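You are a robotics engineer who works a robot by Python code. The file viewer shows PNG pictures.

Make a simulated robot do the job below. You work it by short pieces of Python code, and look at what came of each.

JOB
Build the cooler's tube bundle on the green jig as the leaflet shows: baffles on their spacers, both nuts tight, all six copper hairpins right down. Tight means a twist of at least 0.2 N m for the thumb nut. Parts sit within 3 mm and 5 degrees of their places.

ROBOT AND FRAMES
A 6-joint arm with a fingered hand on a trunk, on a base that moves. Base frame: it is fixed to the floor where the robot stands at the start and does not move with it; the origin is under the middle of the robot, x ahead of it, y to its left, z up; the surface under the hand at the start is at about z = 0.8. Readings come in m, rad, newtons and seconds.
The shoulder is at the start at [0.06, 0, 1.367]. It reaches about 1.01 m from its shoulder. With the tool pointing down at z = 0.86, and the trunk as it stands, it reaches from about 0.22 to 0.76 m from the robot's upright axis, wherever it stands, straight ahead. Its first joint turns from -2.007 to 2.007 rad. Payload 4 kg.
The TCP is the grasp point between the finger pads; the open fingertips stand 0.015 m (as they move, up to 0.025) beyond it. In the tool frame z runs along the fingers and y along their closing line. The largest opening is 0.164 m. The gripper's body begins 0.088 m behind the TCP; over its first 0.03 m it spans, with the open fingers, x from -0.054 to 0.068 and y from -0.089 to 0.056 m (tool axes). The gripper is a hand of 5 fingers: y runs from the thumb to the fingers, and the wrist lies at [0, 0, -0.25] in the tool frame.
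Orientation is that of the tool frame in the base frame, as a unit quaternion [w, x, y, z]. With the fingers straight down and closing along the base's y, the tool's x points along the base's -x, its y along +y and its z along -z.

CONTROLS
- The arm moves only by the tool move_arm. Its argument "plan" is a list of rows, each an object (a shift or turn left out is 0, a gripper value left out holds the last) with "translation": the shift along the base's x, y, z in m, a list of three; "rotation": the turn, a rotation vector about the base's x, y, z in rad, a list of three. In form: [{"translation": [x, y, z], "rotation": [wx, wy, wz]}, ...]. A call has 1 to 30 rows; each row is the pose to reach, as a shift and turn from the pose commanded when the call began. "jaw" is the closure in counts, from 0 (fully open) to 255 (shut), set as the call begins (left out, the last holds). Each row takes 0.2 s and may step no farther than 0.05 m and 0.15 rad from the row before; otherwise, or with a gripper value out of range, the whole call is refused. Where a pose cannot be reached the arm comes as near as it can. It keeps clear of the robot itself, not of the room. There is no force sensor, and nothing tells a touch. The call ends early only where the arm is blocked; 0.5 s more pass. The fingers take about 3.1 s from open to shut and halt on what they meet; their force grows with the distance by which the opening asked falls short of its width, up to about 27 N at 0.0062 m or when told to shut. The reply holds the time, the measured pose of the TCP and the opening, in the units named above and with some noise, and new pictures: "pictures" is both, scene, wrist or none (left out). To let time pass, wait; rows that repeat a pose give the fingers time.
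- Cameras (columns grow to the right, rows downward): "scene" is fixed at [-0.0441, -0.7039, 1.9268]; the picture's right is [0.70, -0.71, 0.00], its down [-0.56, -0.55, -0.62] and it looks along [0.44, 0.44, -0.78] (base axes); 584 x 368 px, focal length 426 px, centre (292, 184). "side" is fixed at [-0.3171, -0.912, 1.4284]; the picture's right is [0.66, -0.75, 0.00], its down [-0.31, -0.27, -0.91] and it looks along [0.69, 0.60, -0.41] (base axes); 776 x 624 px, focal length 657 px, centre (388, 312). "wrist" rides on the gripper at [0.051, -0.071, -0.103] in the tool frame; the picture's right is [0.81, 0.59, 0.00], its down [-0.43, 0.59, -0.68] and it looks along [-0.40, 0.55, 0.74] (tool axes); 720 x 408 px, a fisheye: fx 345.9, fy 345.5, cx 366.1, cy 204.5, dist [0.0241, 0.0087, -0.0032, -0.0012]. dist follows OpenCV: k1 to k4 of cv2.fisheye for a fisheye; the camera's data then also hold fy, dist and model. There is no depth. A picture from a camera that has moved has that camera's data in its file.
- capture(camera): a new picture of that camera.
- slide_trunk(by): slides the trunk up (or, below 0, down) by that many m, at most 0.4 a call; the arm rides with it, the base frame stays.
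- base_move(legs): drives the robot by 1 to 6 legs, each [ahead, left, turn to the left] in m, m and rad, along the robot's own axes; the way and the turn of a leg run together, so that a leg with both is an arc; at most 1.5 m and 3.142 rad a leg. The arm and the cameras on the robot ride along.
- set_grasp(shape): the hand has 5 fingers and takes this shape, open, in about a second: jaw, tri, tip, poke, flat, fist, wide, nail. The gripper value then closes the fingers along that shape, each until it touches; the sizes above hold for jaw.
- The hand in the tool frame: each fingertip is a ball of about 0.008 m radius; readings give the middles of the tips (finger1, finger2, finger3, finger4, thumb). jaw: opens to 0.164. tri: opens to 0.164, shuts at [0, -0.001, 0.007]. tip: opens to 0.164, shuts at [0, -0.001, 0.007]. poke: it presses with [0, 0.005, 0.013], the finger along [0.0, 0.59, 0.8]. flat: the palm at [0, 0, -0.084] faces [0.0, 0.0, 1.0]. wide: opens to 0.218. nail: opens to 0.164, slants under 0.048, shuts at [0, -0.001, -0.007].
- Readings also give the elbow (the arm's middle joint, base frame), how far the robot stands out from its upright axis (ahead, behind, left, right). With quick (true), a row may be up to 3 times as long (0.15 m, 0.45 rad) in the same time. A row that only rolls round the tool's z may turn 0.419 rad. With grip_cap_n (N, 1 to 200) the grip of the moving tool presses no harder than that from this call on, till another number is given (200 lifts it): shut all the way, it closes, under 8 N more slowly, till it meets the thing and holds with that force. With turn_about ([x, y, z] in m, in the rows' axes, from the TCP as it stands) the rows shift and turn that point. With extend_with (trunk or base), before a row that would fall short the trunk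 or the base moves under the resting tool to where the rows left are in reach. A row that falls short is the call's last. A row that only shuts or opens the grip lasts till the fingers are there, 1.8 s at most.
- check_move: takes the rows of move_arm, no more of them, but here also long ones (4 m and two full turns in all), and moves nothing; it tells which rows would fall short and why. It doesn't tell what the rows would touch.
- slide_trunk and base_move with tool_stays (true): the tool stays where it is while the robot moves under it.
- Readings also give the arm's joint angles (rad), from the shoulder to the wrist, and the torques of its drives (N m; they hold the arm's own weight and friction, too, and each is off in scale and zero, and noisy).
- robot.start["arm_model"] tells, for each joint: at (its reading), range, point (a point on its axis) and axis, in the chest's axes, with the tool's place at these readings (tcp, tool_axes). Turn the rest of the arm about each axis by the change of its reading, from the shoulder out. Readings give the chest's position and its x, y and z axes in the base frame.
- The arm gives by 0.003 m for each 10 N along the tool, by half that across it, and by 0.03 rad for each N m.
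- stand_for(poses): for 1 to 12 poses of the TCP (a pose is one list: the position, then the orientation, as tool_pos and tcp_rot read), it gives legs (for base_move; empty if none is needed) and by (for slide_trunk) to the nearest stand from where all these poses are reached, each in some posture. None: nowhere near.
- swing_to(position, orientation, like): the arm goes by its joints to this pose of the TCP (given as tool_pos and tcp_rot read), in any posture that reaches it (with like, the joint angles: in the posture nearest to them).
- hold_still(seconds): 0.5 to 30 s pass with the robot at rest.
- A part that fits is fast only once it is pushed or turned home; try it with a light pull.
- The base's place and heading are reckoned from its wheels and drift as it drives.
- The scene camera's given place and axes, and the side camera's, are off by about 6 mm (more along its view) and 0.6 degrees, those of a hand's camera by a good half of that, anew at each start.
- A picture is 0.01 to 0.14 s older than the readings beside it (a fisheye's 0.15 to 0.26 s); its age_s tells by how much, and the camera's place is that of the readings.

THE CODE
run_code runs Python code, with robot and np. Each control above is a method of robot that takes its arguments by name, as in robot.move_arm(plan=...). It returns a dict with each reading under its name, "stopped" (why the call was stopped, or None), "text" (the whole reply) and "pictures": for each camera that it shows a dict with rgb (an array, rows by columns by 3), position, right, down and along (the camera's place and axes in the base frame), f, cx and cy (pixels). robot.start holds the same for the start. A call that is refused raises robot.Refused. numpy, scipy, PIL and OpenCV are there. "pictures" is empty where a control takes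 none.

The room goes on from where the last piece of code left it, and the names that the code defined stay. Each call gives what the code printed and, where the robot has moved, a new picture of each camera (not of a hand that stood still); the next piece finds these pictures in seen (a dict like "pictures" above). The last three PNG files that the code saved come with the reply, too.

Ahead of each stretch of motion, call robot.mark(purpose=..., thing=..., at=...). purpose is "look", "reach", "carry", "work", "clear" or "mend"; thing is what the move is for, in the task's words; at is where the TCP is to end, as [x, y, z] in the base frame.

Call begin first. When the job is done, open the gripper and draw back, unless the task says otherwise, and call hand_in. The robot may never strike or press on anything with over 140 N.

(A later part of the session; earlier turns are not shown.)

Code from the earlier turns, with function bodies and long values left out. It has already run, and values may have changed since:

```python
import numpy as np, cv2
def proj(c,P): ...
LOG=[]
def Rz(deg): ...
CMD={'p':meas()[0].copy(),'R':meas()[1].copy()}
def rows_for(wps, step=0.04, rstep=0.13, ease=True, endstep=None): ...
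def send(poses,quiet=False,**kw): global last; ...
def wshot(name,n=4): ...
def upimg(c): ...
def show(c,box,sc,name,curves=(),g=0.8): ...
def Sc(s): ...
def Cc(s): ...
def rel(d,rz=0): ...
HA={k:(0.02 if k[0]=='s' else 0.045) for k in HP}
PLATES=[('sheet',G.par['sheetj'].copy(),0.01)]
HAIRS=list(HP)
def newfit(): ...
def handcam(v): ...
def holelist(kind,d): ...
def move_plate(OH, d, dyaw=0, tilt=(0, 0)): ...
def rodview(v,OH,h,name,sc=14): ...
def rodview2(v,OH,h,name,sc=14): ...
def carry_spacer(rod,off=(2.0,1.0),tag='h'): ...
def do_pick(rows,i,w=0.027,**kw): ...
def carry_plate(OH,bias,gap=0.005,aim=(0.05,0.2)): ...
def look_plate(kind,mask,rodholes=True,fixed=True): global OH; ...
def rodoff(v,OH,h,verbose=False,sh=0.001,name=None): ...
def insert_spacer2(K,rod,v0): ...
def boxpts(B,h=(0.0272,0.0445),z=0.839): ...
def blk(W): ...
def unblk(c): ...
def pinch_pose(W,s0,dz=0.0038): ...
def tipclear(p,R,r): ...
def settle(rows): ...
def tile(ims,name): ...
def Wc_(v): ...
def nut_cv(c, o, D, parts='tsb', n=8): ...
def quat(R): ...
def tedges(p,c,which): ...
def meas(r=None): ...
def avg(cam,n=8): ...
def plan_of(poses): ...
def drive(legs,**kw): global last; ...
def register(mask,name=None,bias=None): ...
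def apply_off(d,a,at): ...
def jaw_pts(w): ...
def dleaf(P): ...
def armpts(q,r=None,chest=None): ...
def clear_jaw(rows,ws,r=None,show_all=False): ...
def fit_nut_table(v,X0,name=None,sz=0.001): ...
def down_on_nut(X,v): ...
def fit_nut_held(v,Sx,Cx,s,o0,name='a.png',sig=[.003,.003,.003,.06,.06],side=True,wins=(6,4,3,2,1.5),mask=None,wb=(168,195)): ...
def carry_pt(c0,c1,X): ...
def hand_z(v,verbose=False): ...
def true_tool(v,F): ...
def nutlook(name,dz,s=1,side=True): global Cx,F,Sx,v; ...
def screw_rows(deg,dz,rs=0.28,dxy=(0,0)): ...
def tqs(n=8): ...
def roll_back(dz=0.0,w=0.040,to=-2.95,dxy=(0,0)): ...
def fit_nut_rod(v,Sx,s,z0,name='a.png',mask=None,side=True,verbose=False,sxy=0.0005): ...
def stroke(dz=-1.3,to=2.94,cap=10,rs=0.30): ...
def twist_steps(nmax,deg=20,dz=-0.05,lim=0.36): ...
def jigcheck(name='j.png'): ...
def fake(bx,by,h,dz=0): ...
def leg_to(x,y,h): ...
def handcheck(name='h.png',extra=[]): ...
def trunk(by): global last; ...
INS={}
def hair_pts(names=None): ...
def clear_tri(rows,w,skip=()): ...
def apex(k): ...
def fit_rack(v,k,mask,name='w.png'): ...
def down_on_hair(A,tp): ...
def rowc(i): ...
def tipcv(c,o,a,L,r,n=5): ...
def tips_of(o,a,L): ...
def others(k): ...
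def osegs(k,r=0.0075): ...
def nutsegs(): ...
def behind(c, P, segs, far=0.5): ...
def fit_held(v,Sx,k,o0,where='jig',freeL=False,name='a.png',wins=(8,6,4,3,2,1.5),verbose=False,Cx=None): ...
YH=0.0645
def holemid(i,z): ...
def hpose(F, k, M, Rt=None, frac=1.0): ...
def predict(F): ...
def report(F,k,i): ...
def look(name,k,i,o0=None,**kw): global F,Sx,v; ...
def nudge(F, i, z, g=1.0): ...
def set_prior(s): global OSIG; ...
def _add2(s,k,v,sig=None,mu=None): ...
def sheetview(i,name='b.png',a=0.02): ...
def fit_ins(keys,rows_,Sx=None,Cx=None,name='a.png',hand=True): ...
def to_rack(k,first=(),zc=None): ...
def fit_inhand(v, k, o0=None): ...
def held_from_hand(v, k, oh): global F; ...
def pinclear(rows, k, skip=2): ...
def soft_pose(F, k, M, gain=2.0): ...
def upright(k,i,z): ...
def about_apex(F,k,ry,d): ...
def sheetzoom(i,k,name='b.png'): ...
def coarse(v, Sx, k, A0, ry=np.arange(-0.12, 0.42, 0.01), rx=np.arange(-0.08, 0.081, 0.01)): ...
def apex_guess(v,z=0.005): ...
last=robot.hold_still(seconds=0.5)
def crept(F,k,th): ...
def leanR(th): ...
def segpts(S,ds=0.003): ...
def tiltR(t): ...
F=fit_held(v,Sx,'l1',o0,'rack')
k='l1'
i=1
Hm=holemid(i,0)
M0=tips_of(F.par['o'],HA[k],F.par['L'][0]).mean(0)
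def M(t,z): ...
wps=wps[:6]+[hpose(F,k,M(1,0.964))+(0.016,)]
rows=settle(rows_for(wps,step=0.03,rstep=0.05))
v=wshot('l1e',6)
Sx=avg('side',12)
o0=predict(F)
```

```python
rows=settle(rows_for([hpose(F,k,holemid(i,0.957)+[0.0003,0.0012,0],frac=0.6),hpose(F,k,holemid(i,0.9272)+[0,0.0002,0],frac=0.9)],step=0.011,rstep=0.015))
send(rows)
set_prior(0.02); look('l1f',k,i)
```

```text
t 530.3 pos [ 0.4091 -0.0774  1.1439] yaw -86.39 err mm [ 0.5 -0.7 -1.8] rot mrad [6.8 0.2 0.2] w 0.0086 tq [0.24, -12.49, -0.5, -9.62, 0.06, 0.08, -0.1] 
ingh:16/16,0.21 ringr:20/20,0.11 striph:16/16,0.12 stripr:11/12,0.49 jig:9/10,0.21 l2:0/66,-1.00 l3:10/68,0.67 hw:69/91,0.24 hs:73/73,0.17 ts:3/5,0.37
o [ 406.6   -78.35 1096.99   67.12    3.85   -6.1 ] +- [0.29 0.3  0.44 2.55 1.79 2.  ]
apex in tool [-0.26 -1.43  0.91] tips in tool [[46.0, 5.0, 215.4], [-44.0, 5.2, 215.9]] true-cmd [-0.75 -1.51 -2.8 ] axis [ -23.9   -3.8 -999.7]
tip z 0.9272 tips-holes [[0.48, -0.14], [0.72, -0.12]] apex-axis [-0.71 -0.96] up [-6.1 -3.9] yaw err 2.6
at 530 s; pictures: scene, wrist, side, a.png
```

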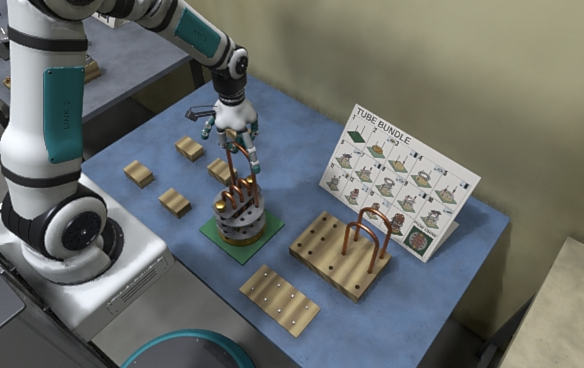

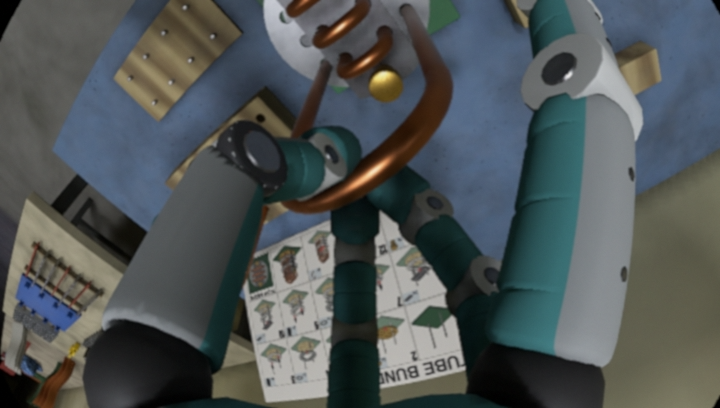

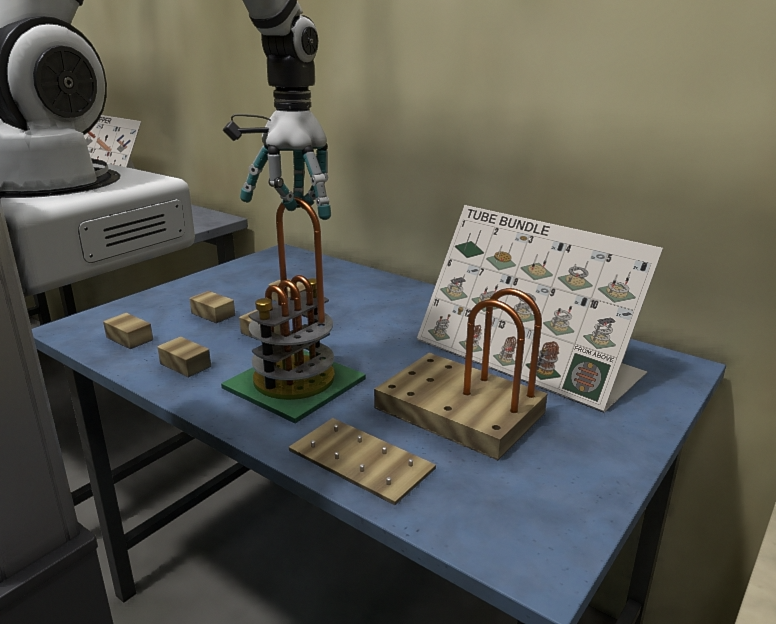

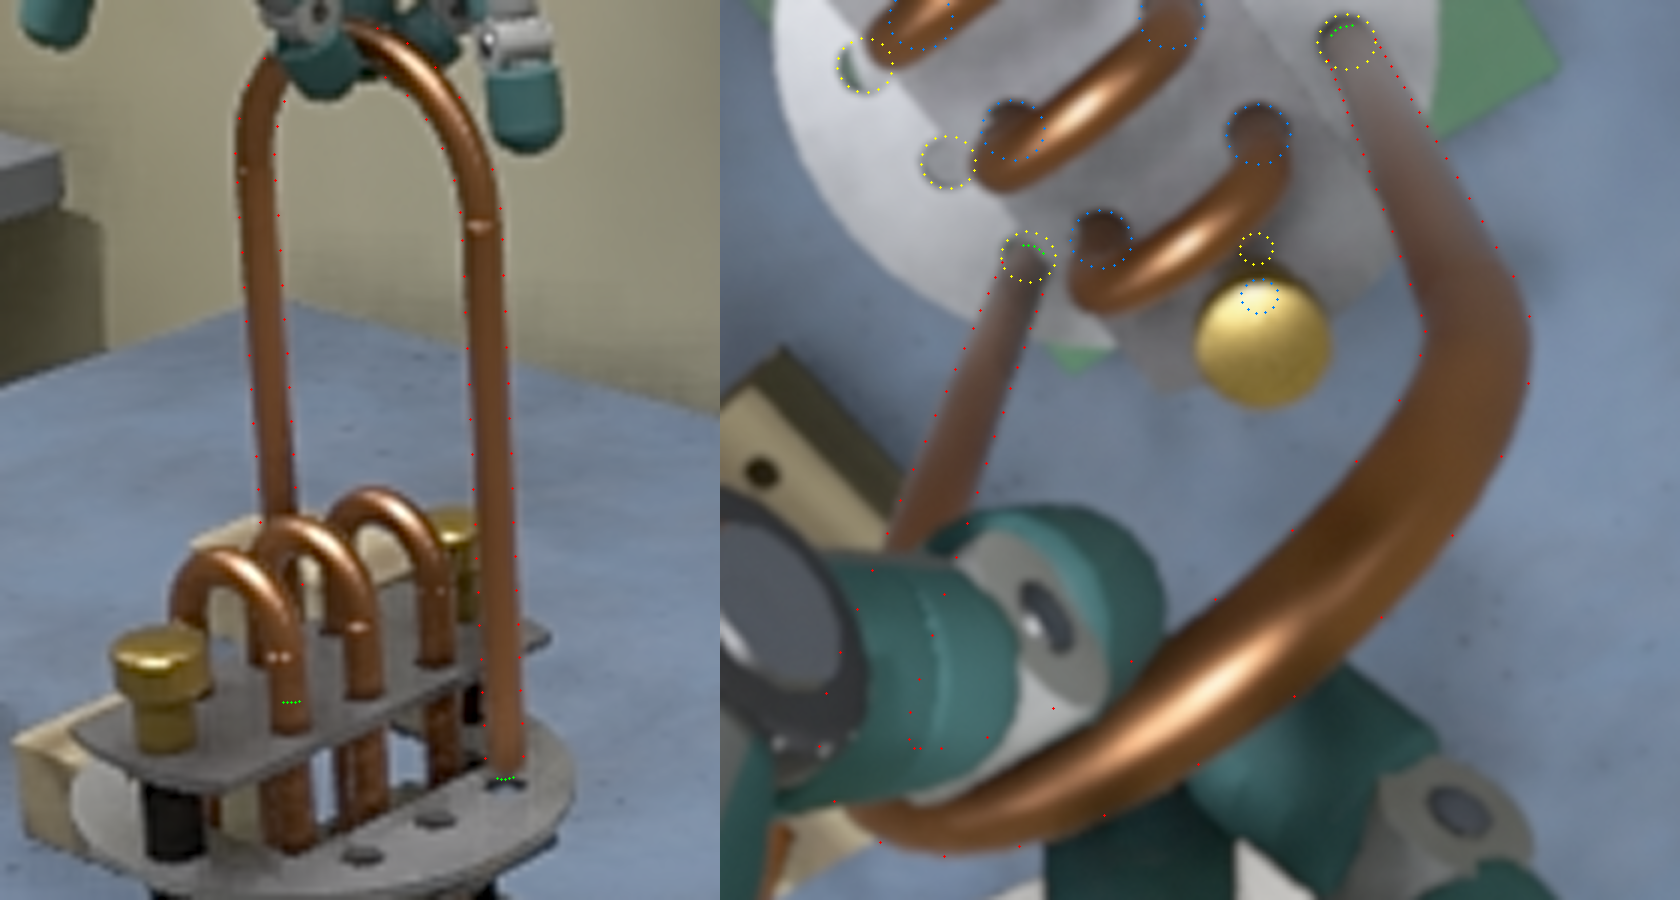

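```python
rows=settle([rel([-0.5,0,-2.5]),rel([-0.7,0,-6]),rel([-0.7,0,-10])])
send(rows)
set_prior(0.02); look('l1g',k,i)
```

```text
t 531.5 pos [ 0.4085 -0.0794  1.1339] yaw -86.46 err mm [ 0.6 -2.7 -1.8] rot mrad [ 6.7  3.  -1.2] w 0.0086 tq [0.14, -12.25, -0.15, -9.6, -0.02, 0.13, -0.06] 
ringh:16/16,0.18 ringr:21/22,0.13 striph:17/17,0.21 stripr:10/10,0.57 jig:8/11,0.28 l2:0/66,-1.00 l3:10/68,0.94 hw:66/88,0.20 hs:70/71,0.13
o [ 405.97  -78.91 1087.39   68.47   -0.3    -8.58] +- [0.28 0.31 0.44 2.62 1.82 2.07]
apex in tool [-0.53 -1.21  1.1 ] tips in tool [[44.9, 5.7, 215.7], [-45.1, 6.2, 215.9]] true-cmd [-1.02 -1.64 -2.22] axis [ -24.5   -4.3 -999.7]
tip z 0.9176 tips-holes [[0.21, -1.41], [0.57, -1.39]] apex-axis [-1.45 -1.33] up [-8.6  0.3] yaw err 4.0
at 532 s; pictures: scene, wrist, side, a.png
```

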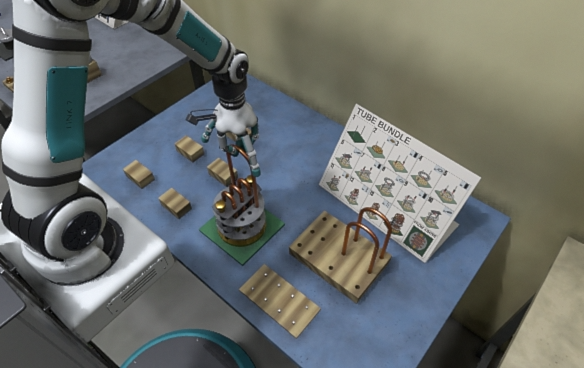

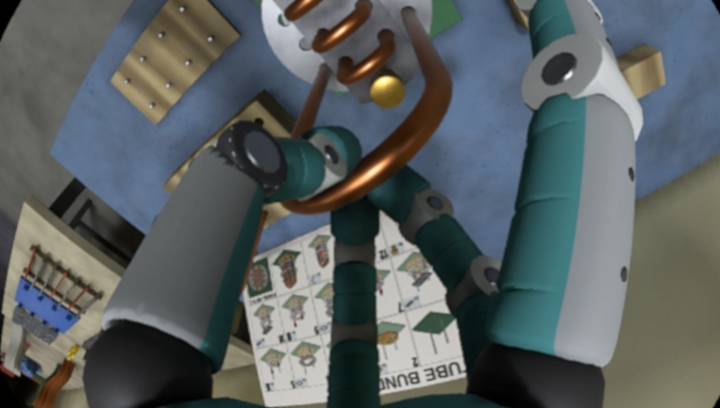

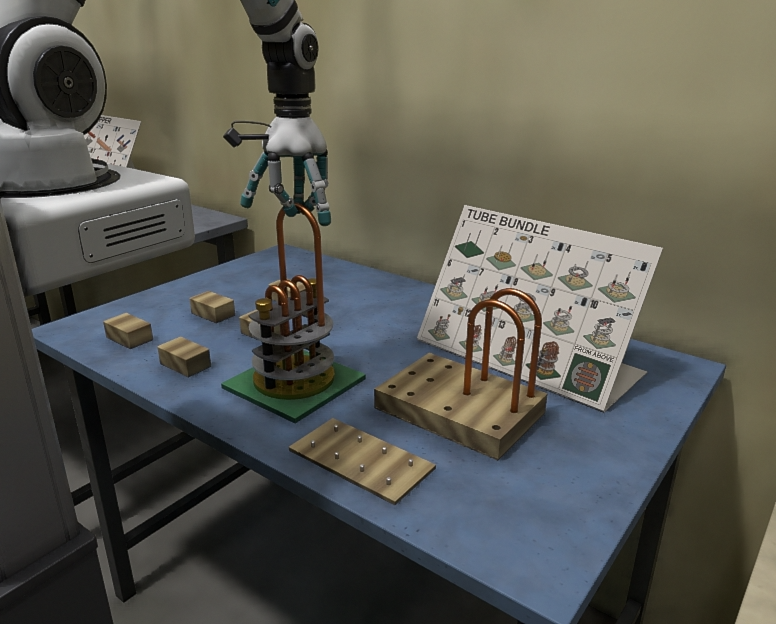

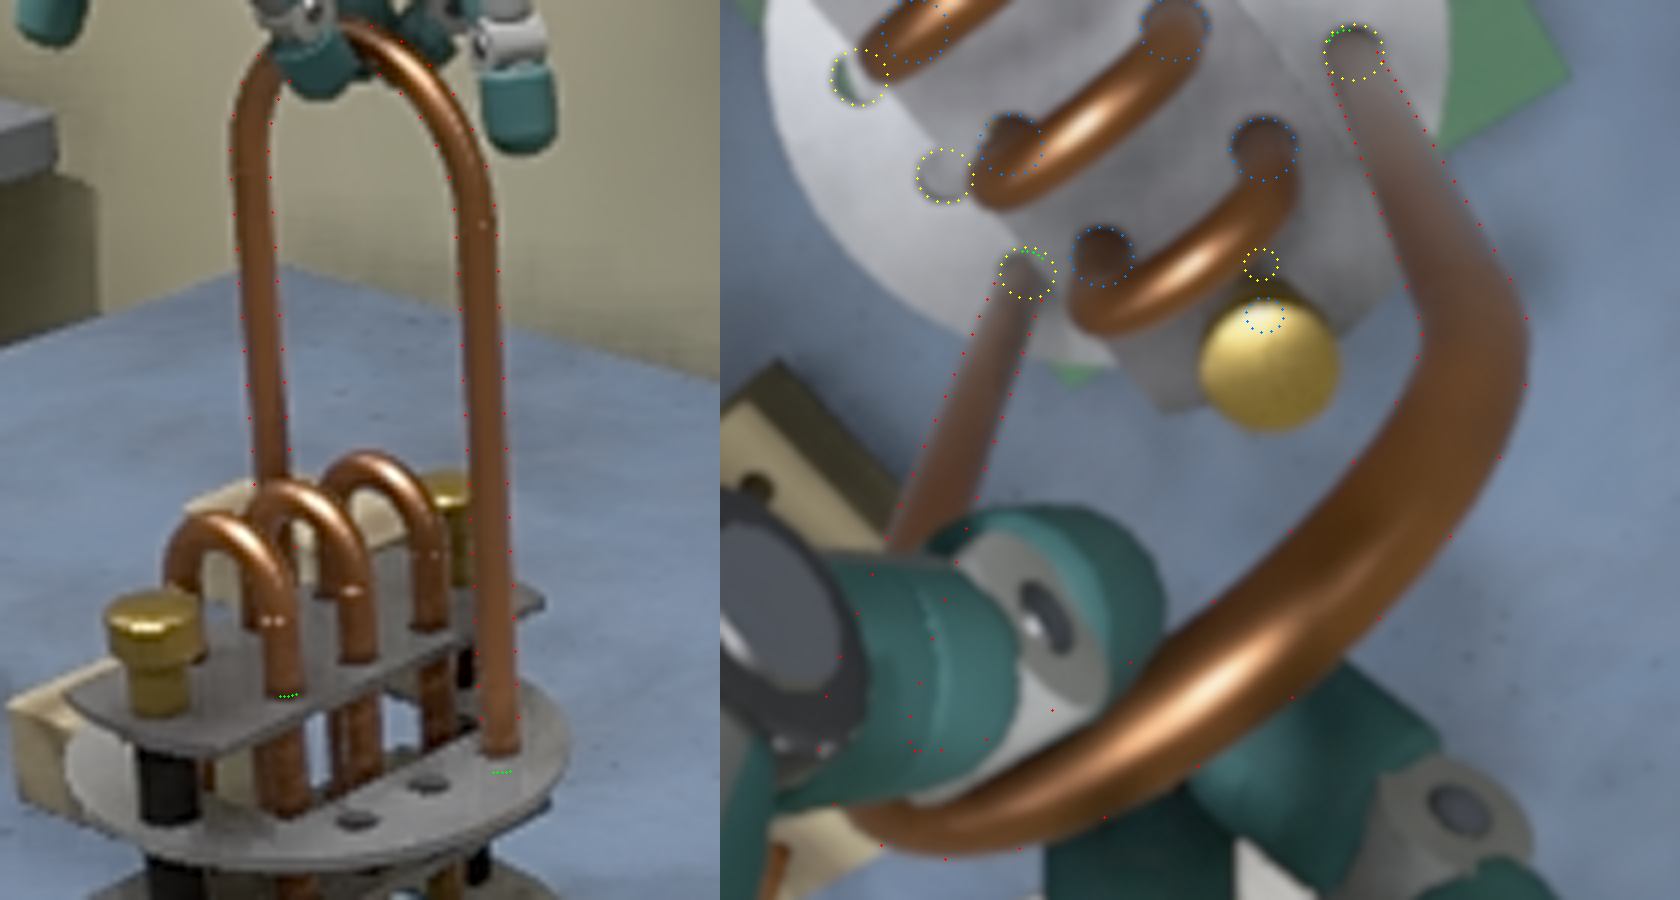

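```python
print(CMD['p'], last['time_s'], len(LOG), k, i, HAIRS, list(INS)); report(F,k,i); print(F.cmd[0])
```

```text
[ 0.4078 -0.0767  1.1357] 531.5 234 l1 1 ['l1', 'l2', 'l3'] ['s1', 's2', 's3']
tip z 0.9176 tips-holes [[0.21, -1.41], [0.57, -1.39]] apex-axis [-1.45 -1.33] up [-8.6  0.3] yaw err 4.0
[ 0.4078 -0.0767  1.1357]
at 532 s; pictures: none, as the robot has not moved
```

```python
rows=settle(rows_for([about_apex(F,k,13,[1.5,0.9,-59.5])],step=0.011,rstep=0.015))
send(rows)
set_prior(0.01); look('l1h',k,i,o0=upright(k,i,0.858))
```

```text
t 533.8 pos [ 0.4106 -0.0768  1.0749] yaw -86.39 err mm [ 1.2 -1.  -1.3] rot mrad [ 8.7 -2.9  0.1] w 0.0086 tq [0.35, -13.12, -0.64, -7.49, 0.0, 0.11, -0.17] 
ringh:8/8,0.24 ringr:21/21,0.13 striph:22/23,0.14 stripr:7/10,0.42 jig:9/9,0.34 l2:0/67,-1.00 l3:5/68,0.97 hw:43/67,0.28 hs:55/55,0.18 ts:4/5,1.03
o [ 407.42  -78.22 1028.31   68.45   -3.26    1.41] +- [0.24 0.2  0.41 3.25 2.17 2.73]
apex in tool [-0.49 -0.91  1.29] tips in tool [[43.8, 6.2, 216.2], [-46.2, 6.7, 215.8]] true-cmd [-0.91 -1.78 -1.59] axis [ -35.7   -2.  -999.4]
tip z 0.8585 tips-holes [[-0.03, -1.22], [0.32, -1.2]] apex-axis [ 0.45 -0.51] up [1.4 3.3] yaw err 3.9
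at 534 s; pictures: scene, wrist, side, a.png
```

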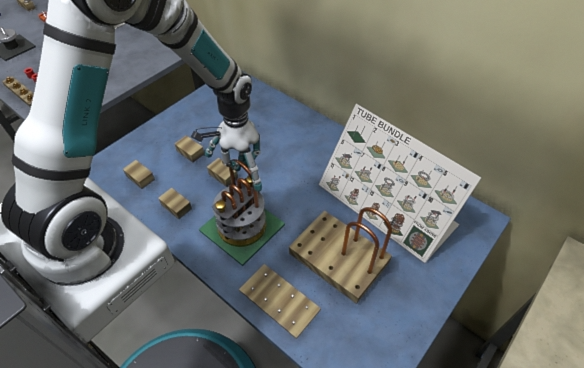

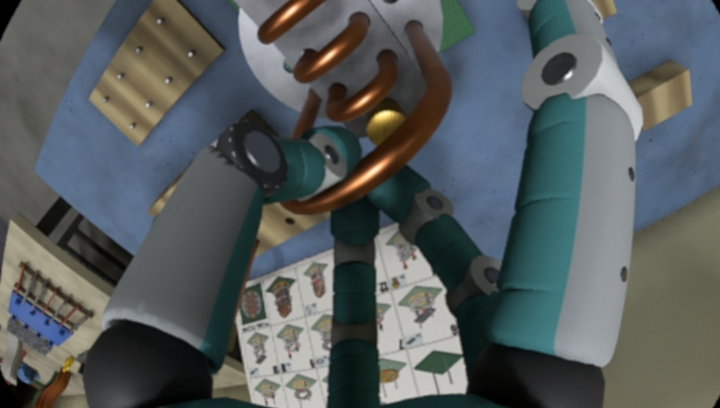

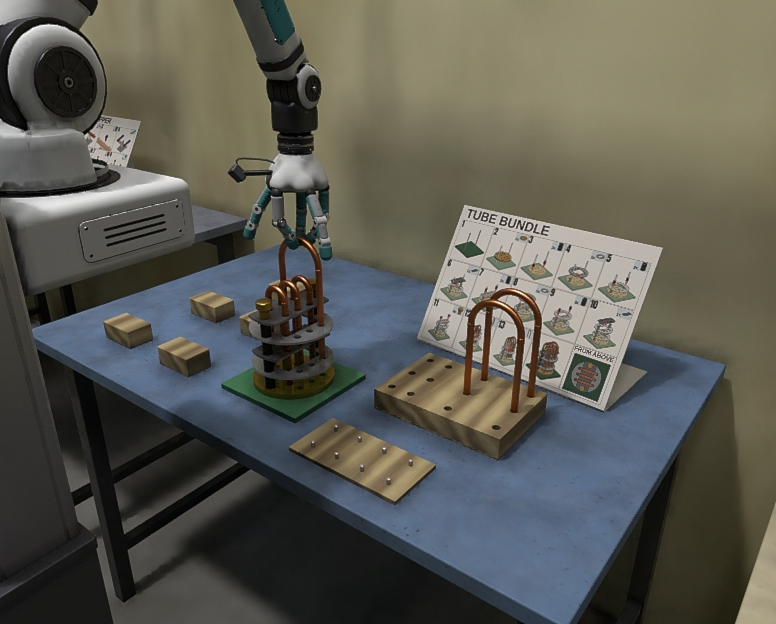

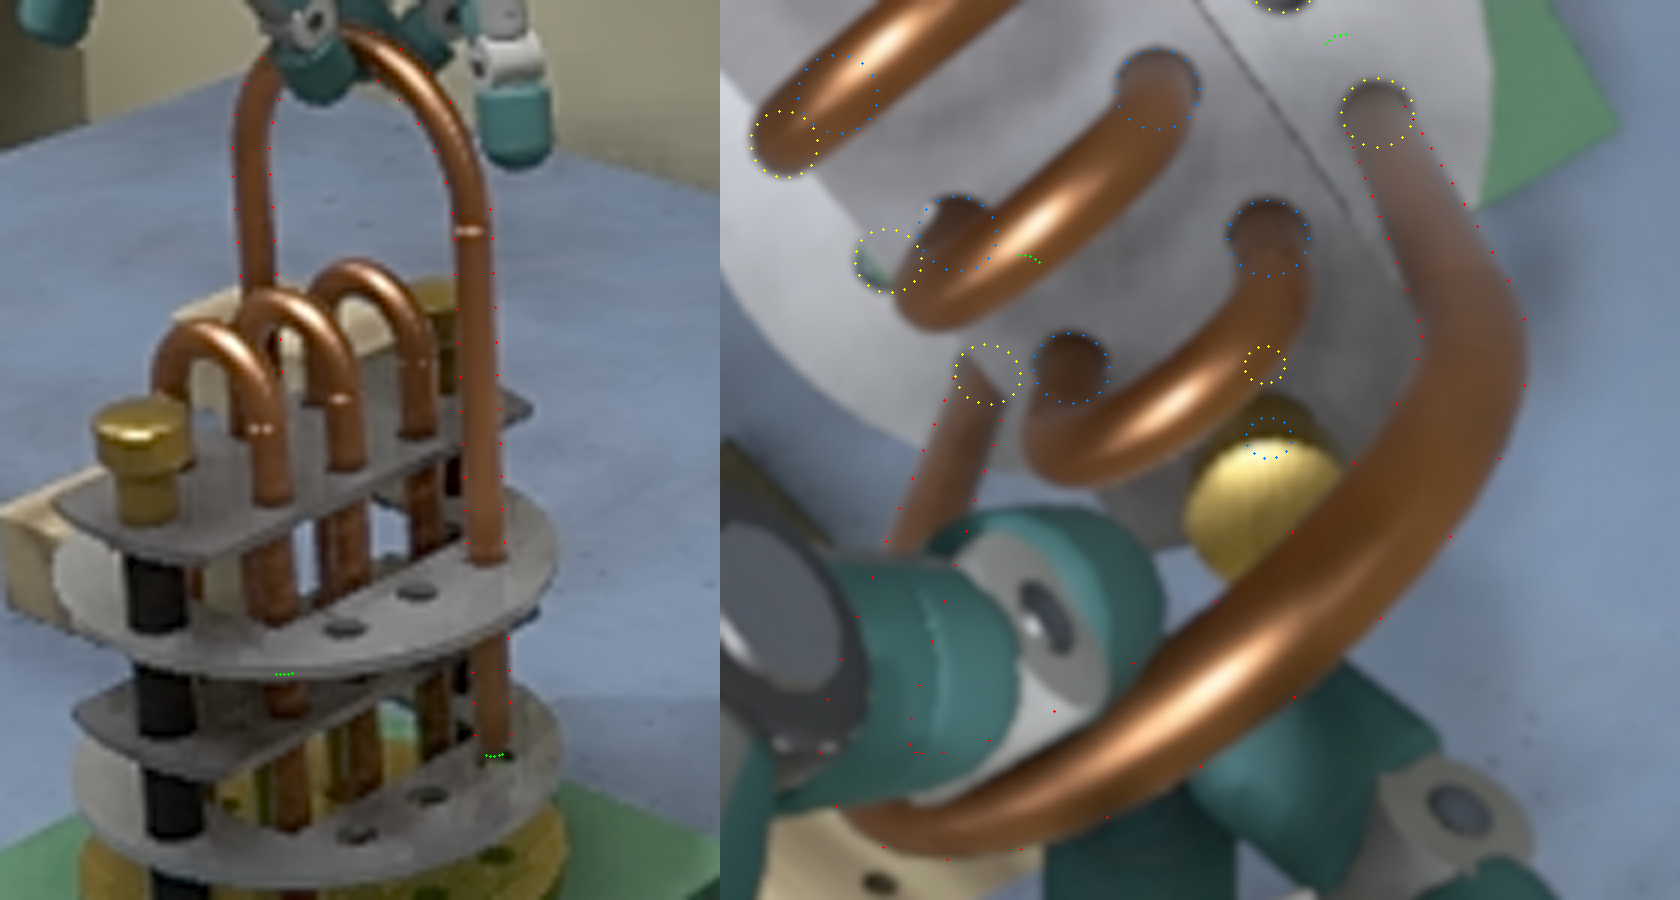

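```python
print([(a,np.round(o,4)) for a,o,th in PLATES])
def tipzoom(i,k,zs,name='a.png',n=24):
    Sx=avg('side',n); upimg(Sx); cs=Sc(Sx); Cx=avg('scene',n); upimg(Cx); cc=Cc(Cx); ims=[]
    for c,hw,sc in ((cs,16,26),(cc,10,41)):
        Hc=holemid(i,zs)+Rz(np.degrees(YH))@[0,-HA[k],0]; u=proj(c,Hc).astype(int)
        t=np.linspace(0,2*np.pi,24,endpoint=False); ring=Hc+np.c_[np.cos(t),np.sin(t),0*t]*0.0065
        ims.append(show(c,(u[0]-hw,u[1]-hw,u[0]+hw,u[1]+hw),sc,None,[ring,tipcv(c,F.par['o'],HA[k],F.par['L'][0],0.0047)[0]],0.7))
    tile(ims,name)
tipzoom(i,k,0.8546)
```

```text
[('sheet', array([ 0.3771, -0.0791,  0.8205,  0.0665])), ('ring', array([ 0.3774, -0.0794,  0.8546,  0.0644,  0.0022, -0.0005])), ('strip', array([ 0.3769, -0.0799,  0.8889,  0.064 ,  0.    ,  0.    ])), ('ring', array([ 0.3774, -0.0797,  0.9226,  0.0653, -0.0028,  0.0015])), ('strip', array([ 0.3771, -0.0795,  0.9566,  0.061 ,  0.    ,  0.    ]))]
at 534 s; pictures: a.png
```

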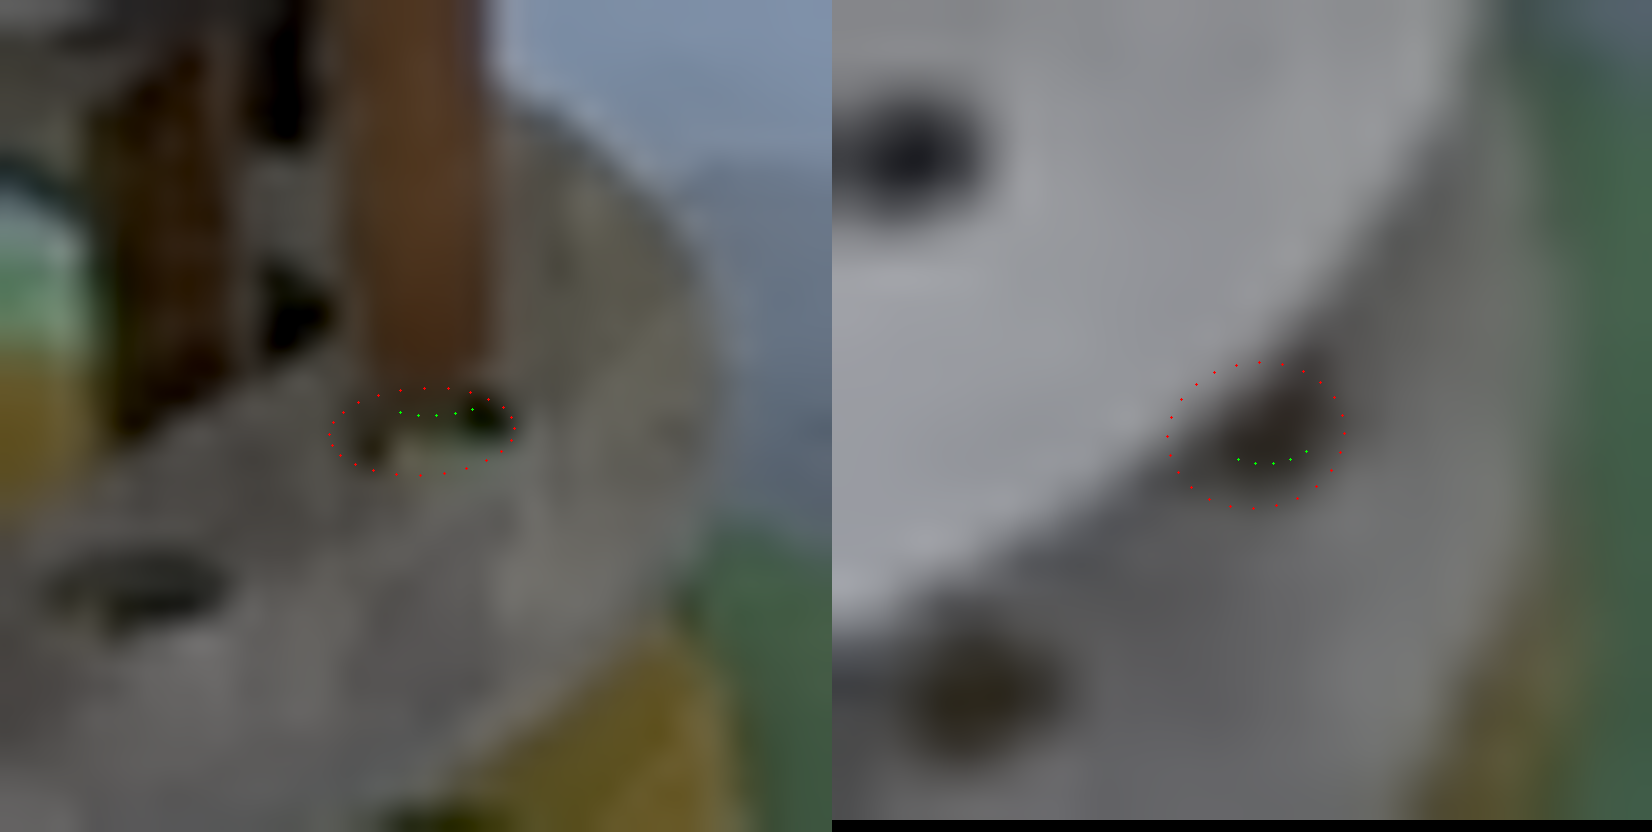

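```python
rows=settle([rel([0,0.4,-2.0]),rel([0,0.5,-5.5]),rel([0,0.5,-9])])
send(rows)
set_prior(0.01); look('l1i',k,i)
```

```text
t 534.9 pos [ 0.4093 -0.077   1.0655] yaw -86.30 err mm [-0.1 -1.7 -1.7] rot mrad [ 5.8 -0.1  1.6] w 0.0082 tq [-0.36, -13.5, 0.1, -7.86, -0.02, 0.14, -0.08] 
ringh:12/12,0.26 ringr:20/20,0.11 striph:25/26,0.29 stripr:6/8,0.29 jig:8/9,0.22 l2:0/67,-1.00 l3:6/68,0.98 hw:40/62,0.29 hs:52/52,0.13
o [ 406.88  -77.56 1019.1    53.18    3.08   -0.12] +- [0.23 0.21 0.44 3.54 2.39 3.08]
apex in tool [-0.71 -1.32  0.77] tips in tool [[45.2, 7.1, 215.2], [-44.8, 6.3, 215.6]] true-cmd [-1.15 -1.66 -2.34] axis [ -36.9   -3.7 -999.3]
tip z 0.8493 tips-holes [[0.37, 0.56], [-0.65, 0.5]] apex-axis [-0.16 -0.13] up [-0.1 -3.1] yaw err -11.3
at 535 s; pictures: scene, wrist, side, a.png
```

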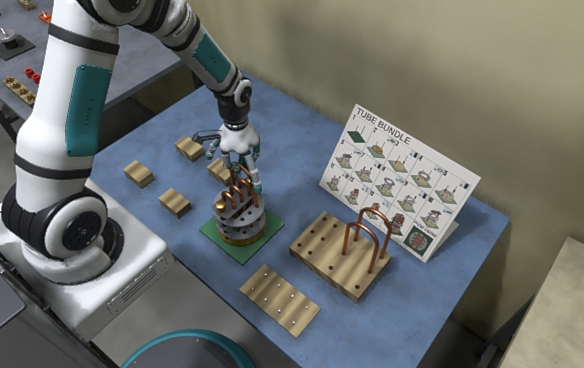

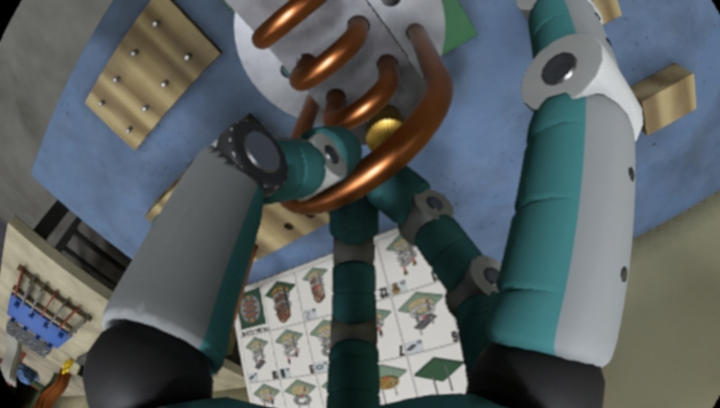

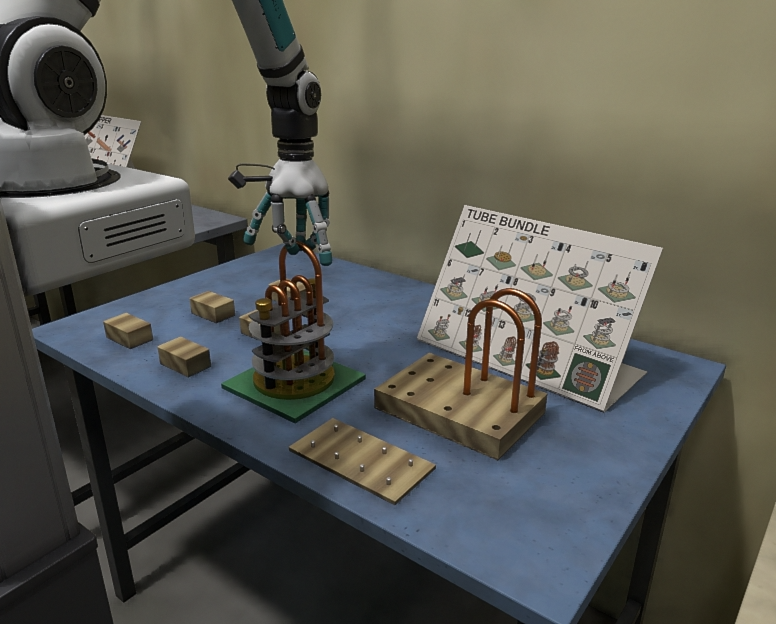

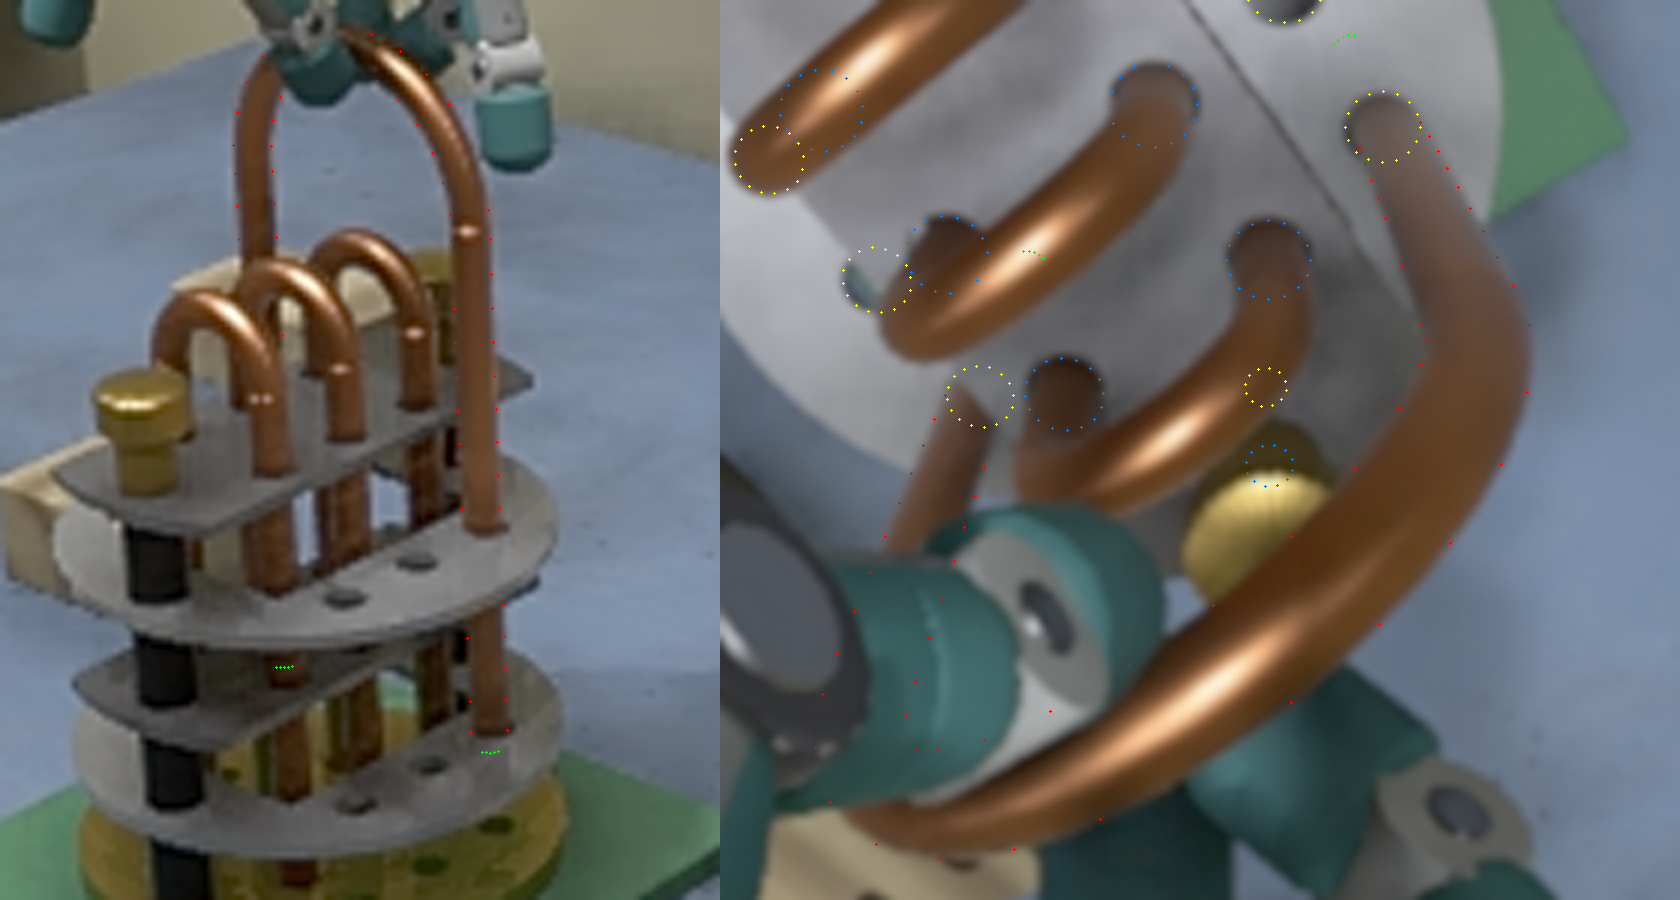

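```python
rows=settle(rows_for([about_apex(F,k,4,[0.1,0.1,-25.5])],step=0.009,rstep=0.015))
send(rows)
set_prior(0.006); look('l1j',k,i,o0=upright(k,i,0.8238)); tipzoom(i,k,0.8205,'b.png')
```

```text
t 536.6 pos [ 0.4104 -0.0781  1.0395] yaw -86.38 err mm [ 0.9 -2.9 -2.1] rot mrad [ 6.1 -7.   0.1] w 0.0075 tq [-0.28, -14.45, -0.17, -7.69, -0.02, 0.31, -0.03] 
ringh:13/13,0.19 ringr:21/21,0.04 striph:25/26,0.16 stripr:6/6,0.31 jig:8/8,0.20 l2:0/67,-1.00 l3:0/68,-1.00 hw:22/52,0.24 hs:36/43,0.33 ts:5/5,0.13
o [407.59 -77.29 997.2   74.83  -1.04   4.97] +- [0.26 0.19 0.37 4.8  2.88 3.2 ]
apex in tool [ 0.24 -1.64 -2.76] tips in tool [[45.1, 5.0, 212.0], [-44.9, 6.1, 211.9]] true-cmd [-0.06 -2.24 -2.27] axis [ -38.4   -2.3 -999.3]
tip z 0.8273 tips-holes [[-0.75, 0.06], [0.18, 0.13]] apex-axis [0.78 0.32] up [5. 1.] yaw err 10.3
at 537 s; pictures: scene, wrist, side, a.png, b.png
```

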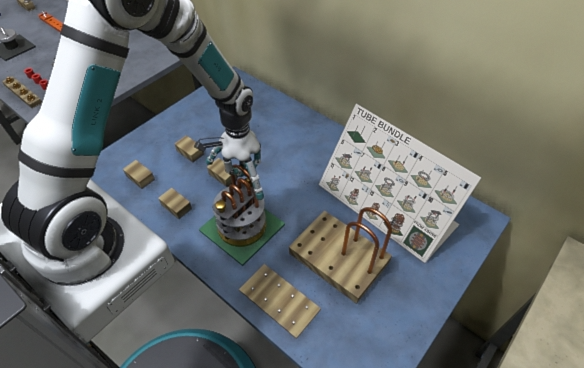

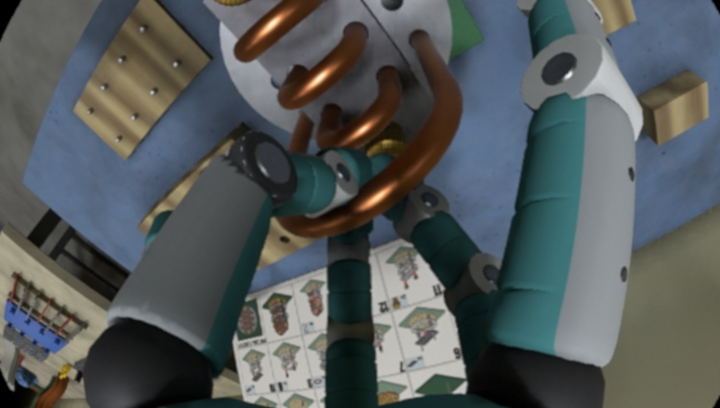

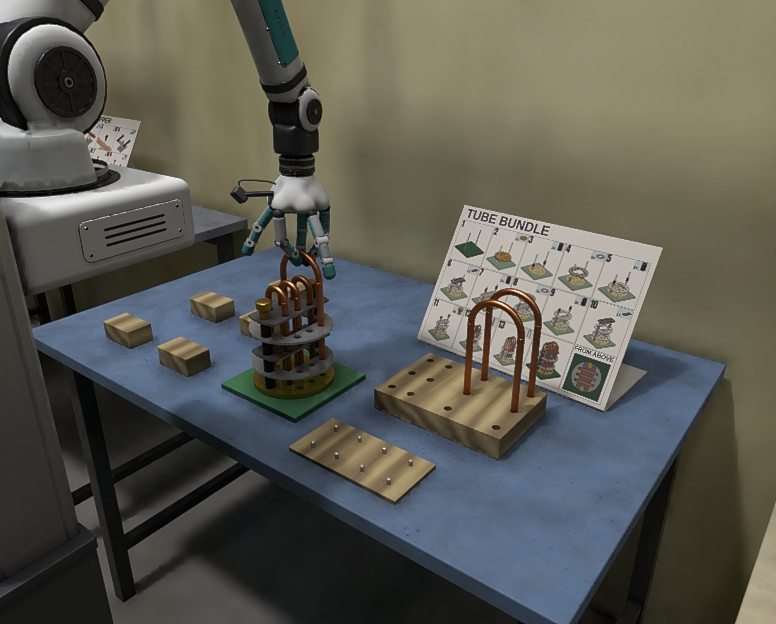

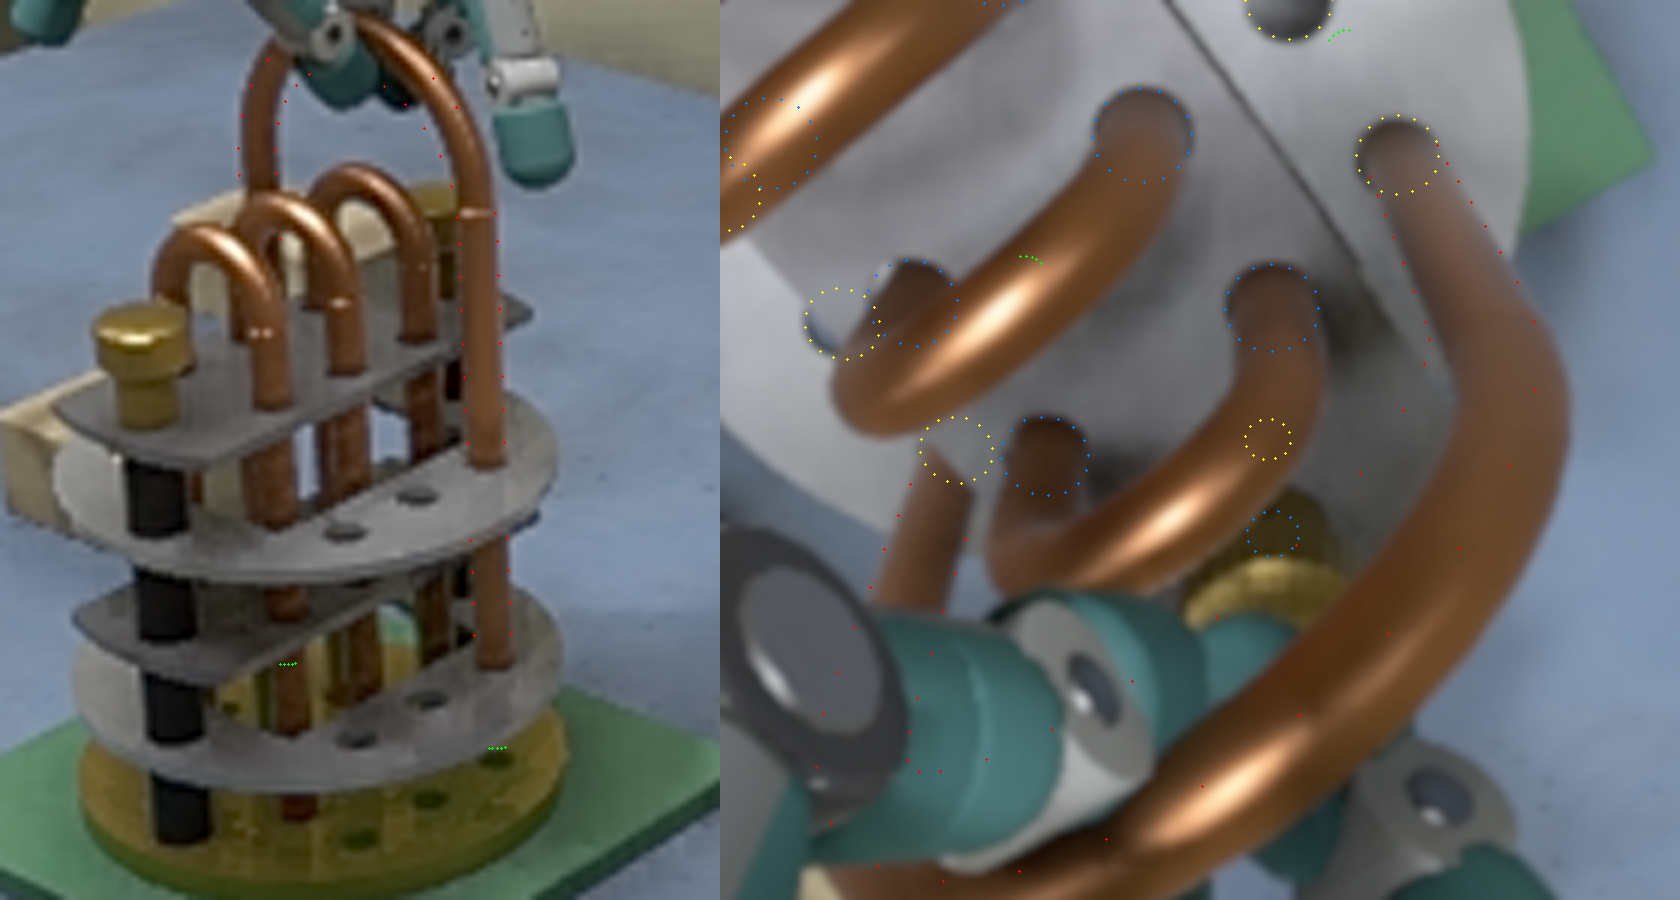

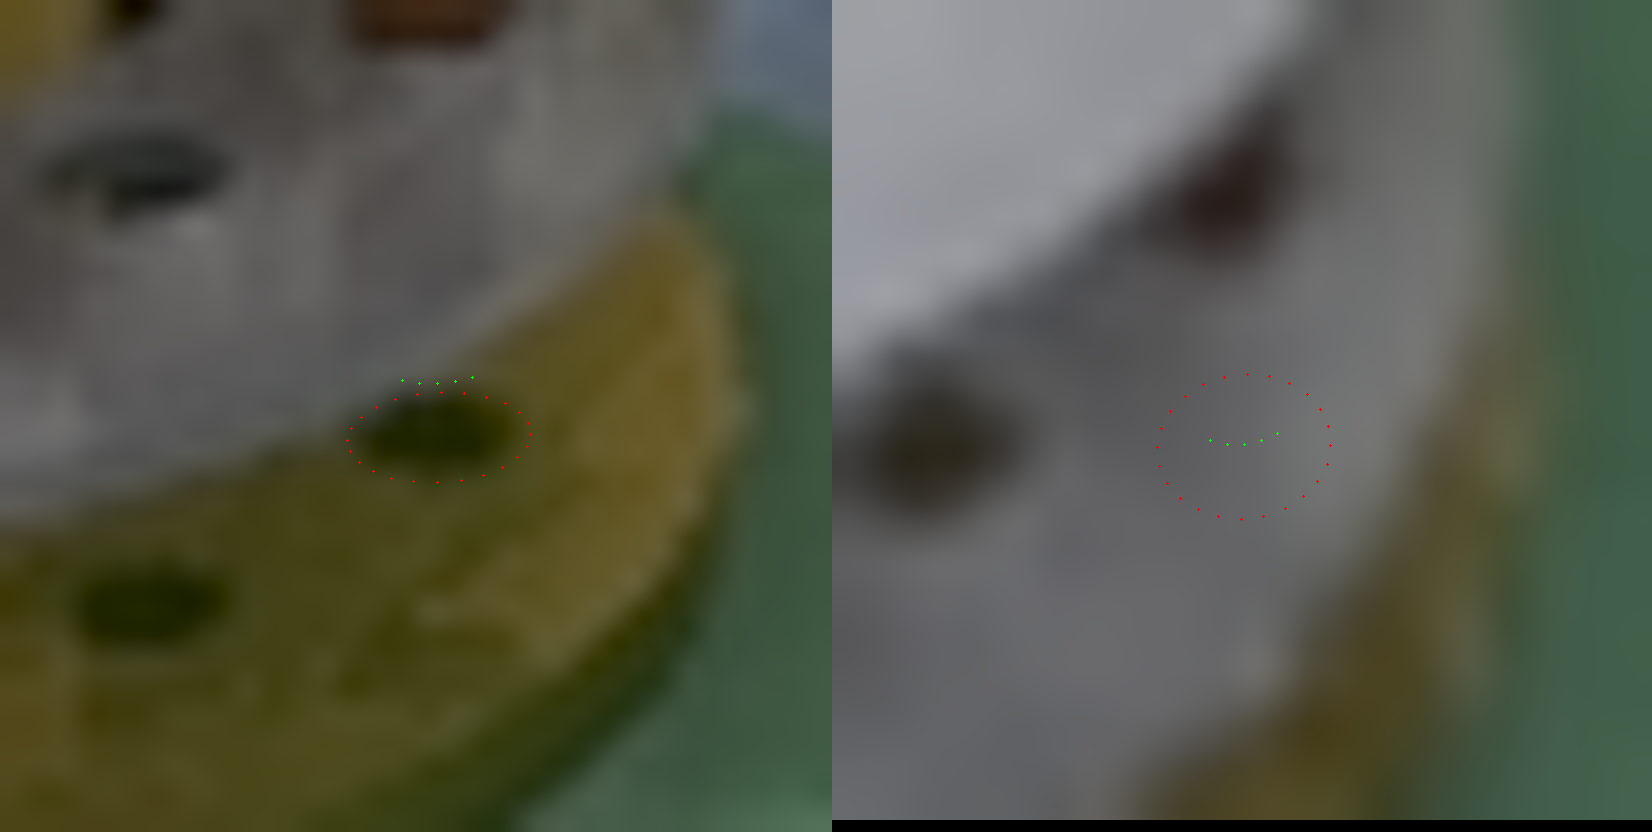

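```python
print(last['fingertips'])
set_prior(0.006); look('l1j',k,i,o0=upright(k,i,0.8335)); print(F.tool[0])
```

```text
[[0.0898, -0.0302, 0.0056], [0.0061, 0.0043, 0.0029], [-0.0069, 0.0043, 0.0025], [-0.0892, -0.0297, 0.0046], [0.0005, -0.0021, 0.0021]]
ringh:13/13,0.17 ringr:21/21,0.07 striph:24/26,0.23 stripr:6/7,0.29 jig:8/8,0.21 l2:0/67,-1.00 l3:0/68,-1.00 hw:34/57,0.22 hs:40/44,0.31
o [ 409.41  -77.04 1005.84   48.49   -8.67    9.48] +- [0.22 0.18 0.39 3.92 2.42 3.18]
apex in tool [  0.59   0.37 -11.37] tips in tool [[44.0, 6.7, 203.7], [-46.0, 5.4, 203.0]] true-cmd [-0.33 -2.14 -2.16] axis [ -36.3   -2.7 -999.3]
tip z 0.8361 tips-holes [[1.48, -0.9], [0.04, -0.98]] apex-axis [2.8  0.92] up [9.5 8.7] yaw err -16.0
[ 0.4091 -0.0773  1.0395]
at 537 s; pictures: a.png
```

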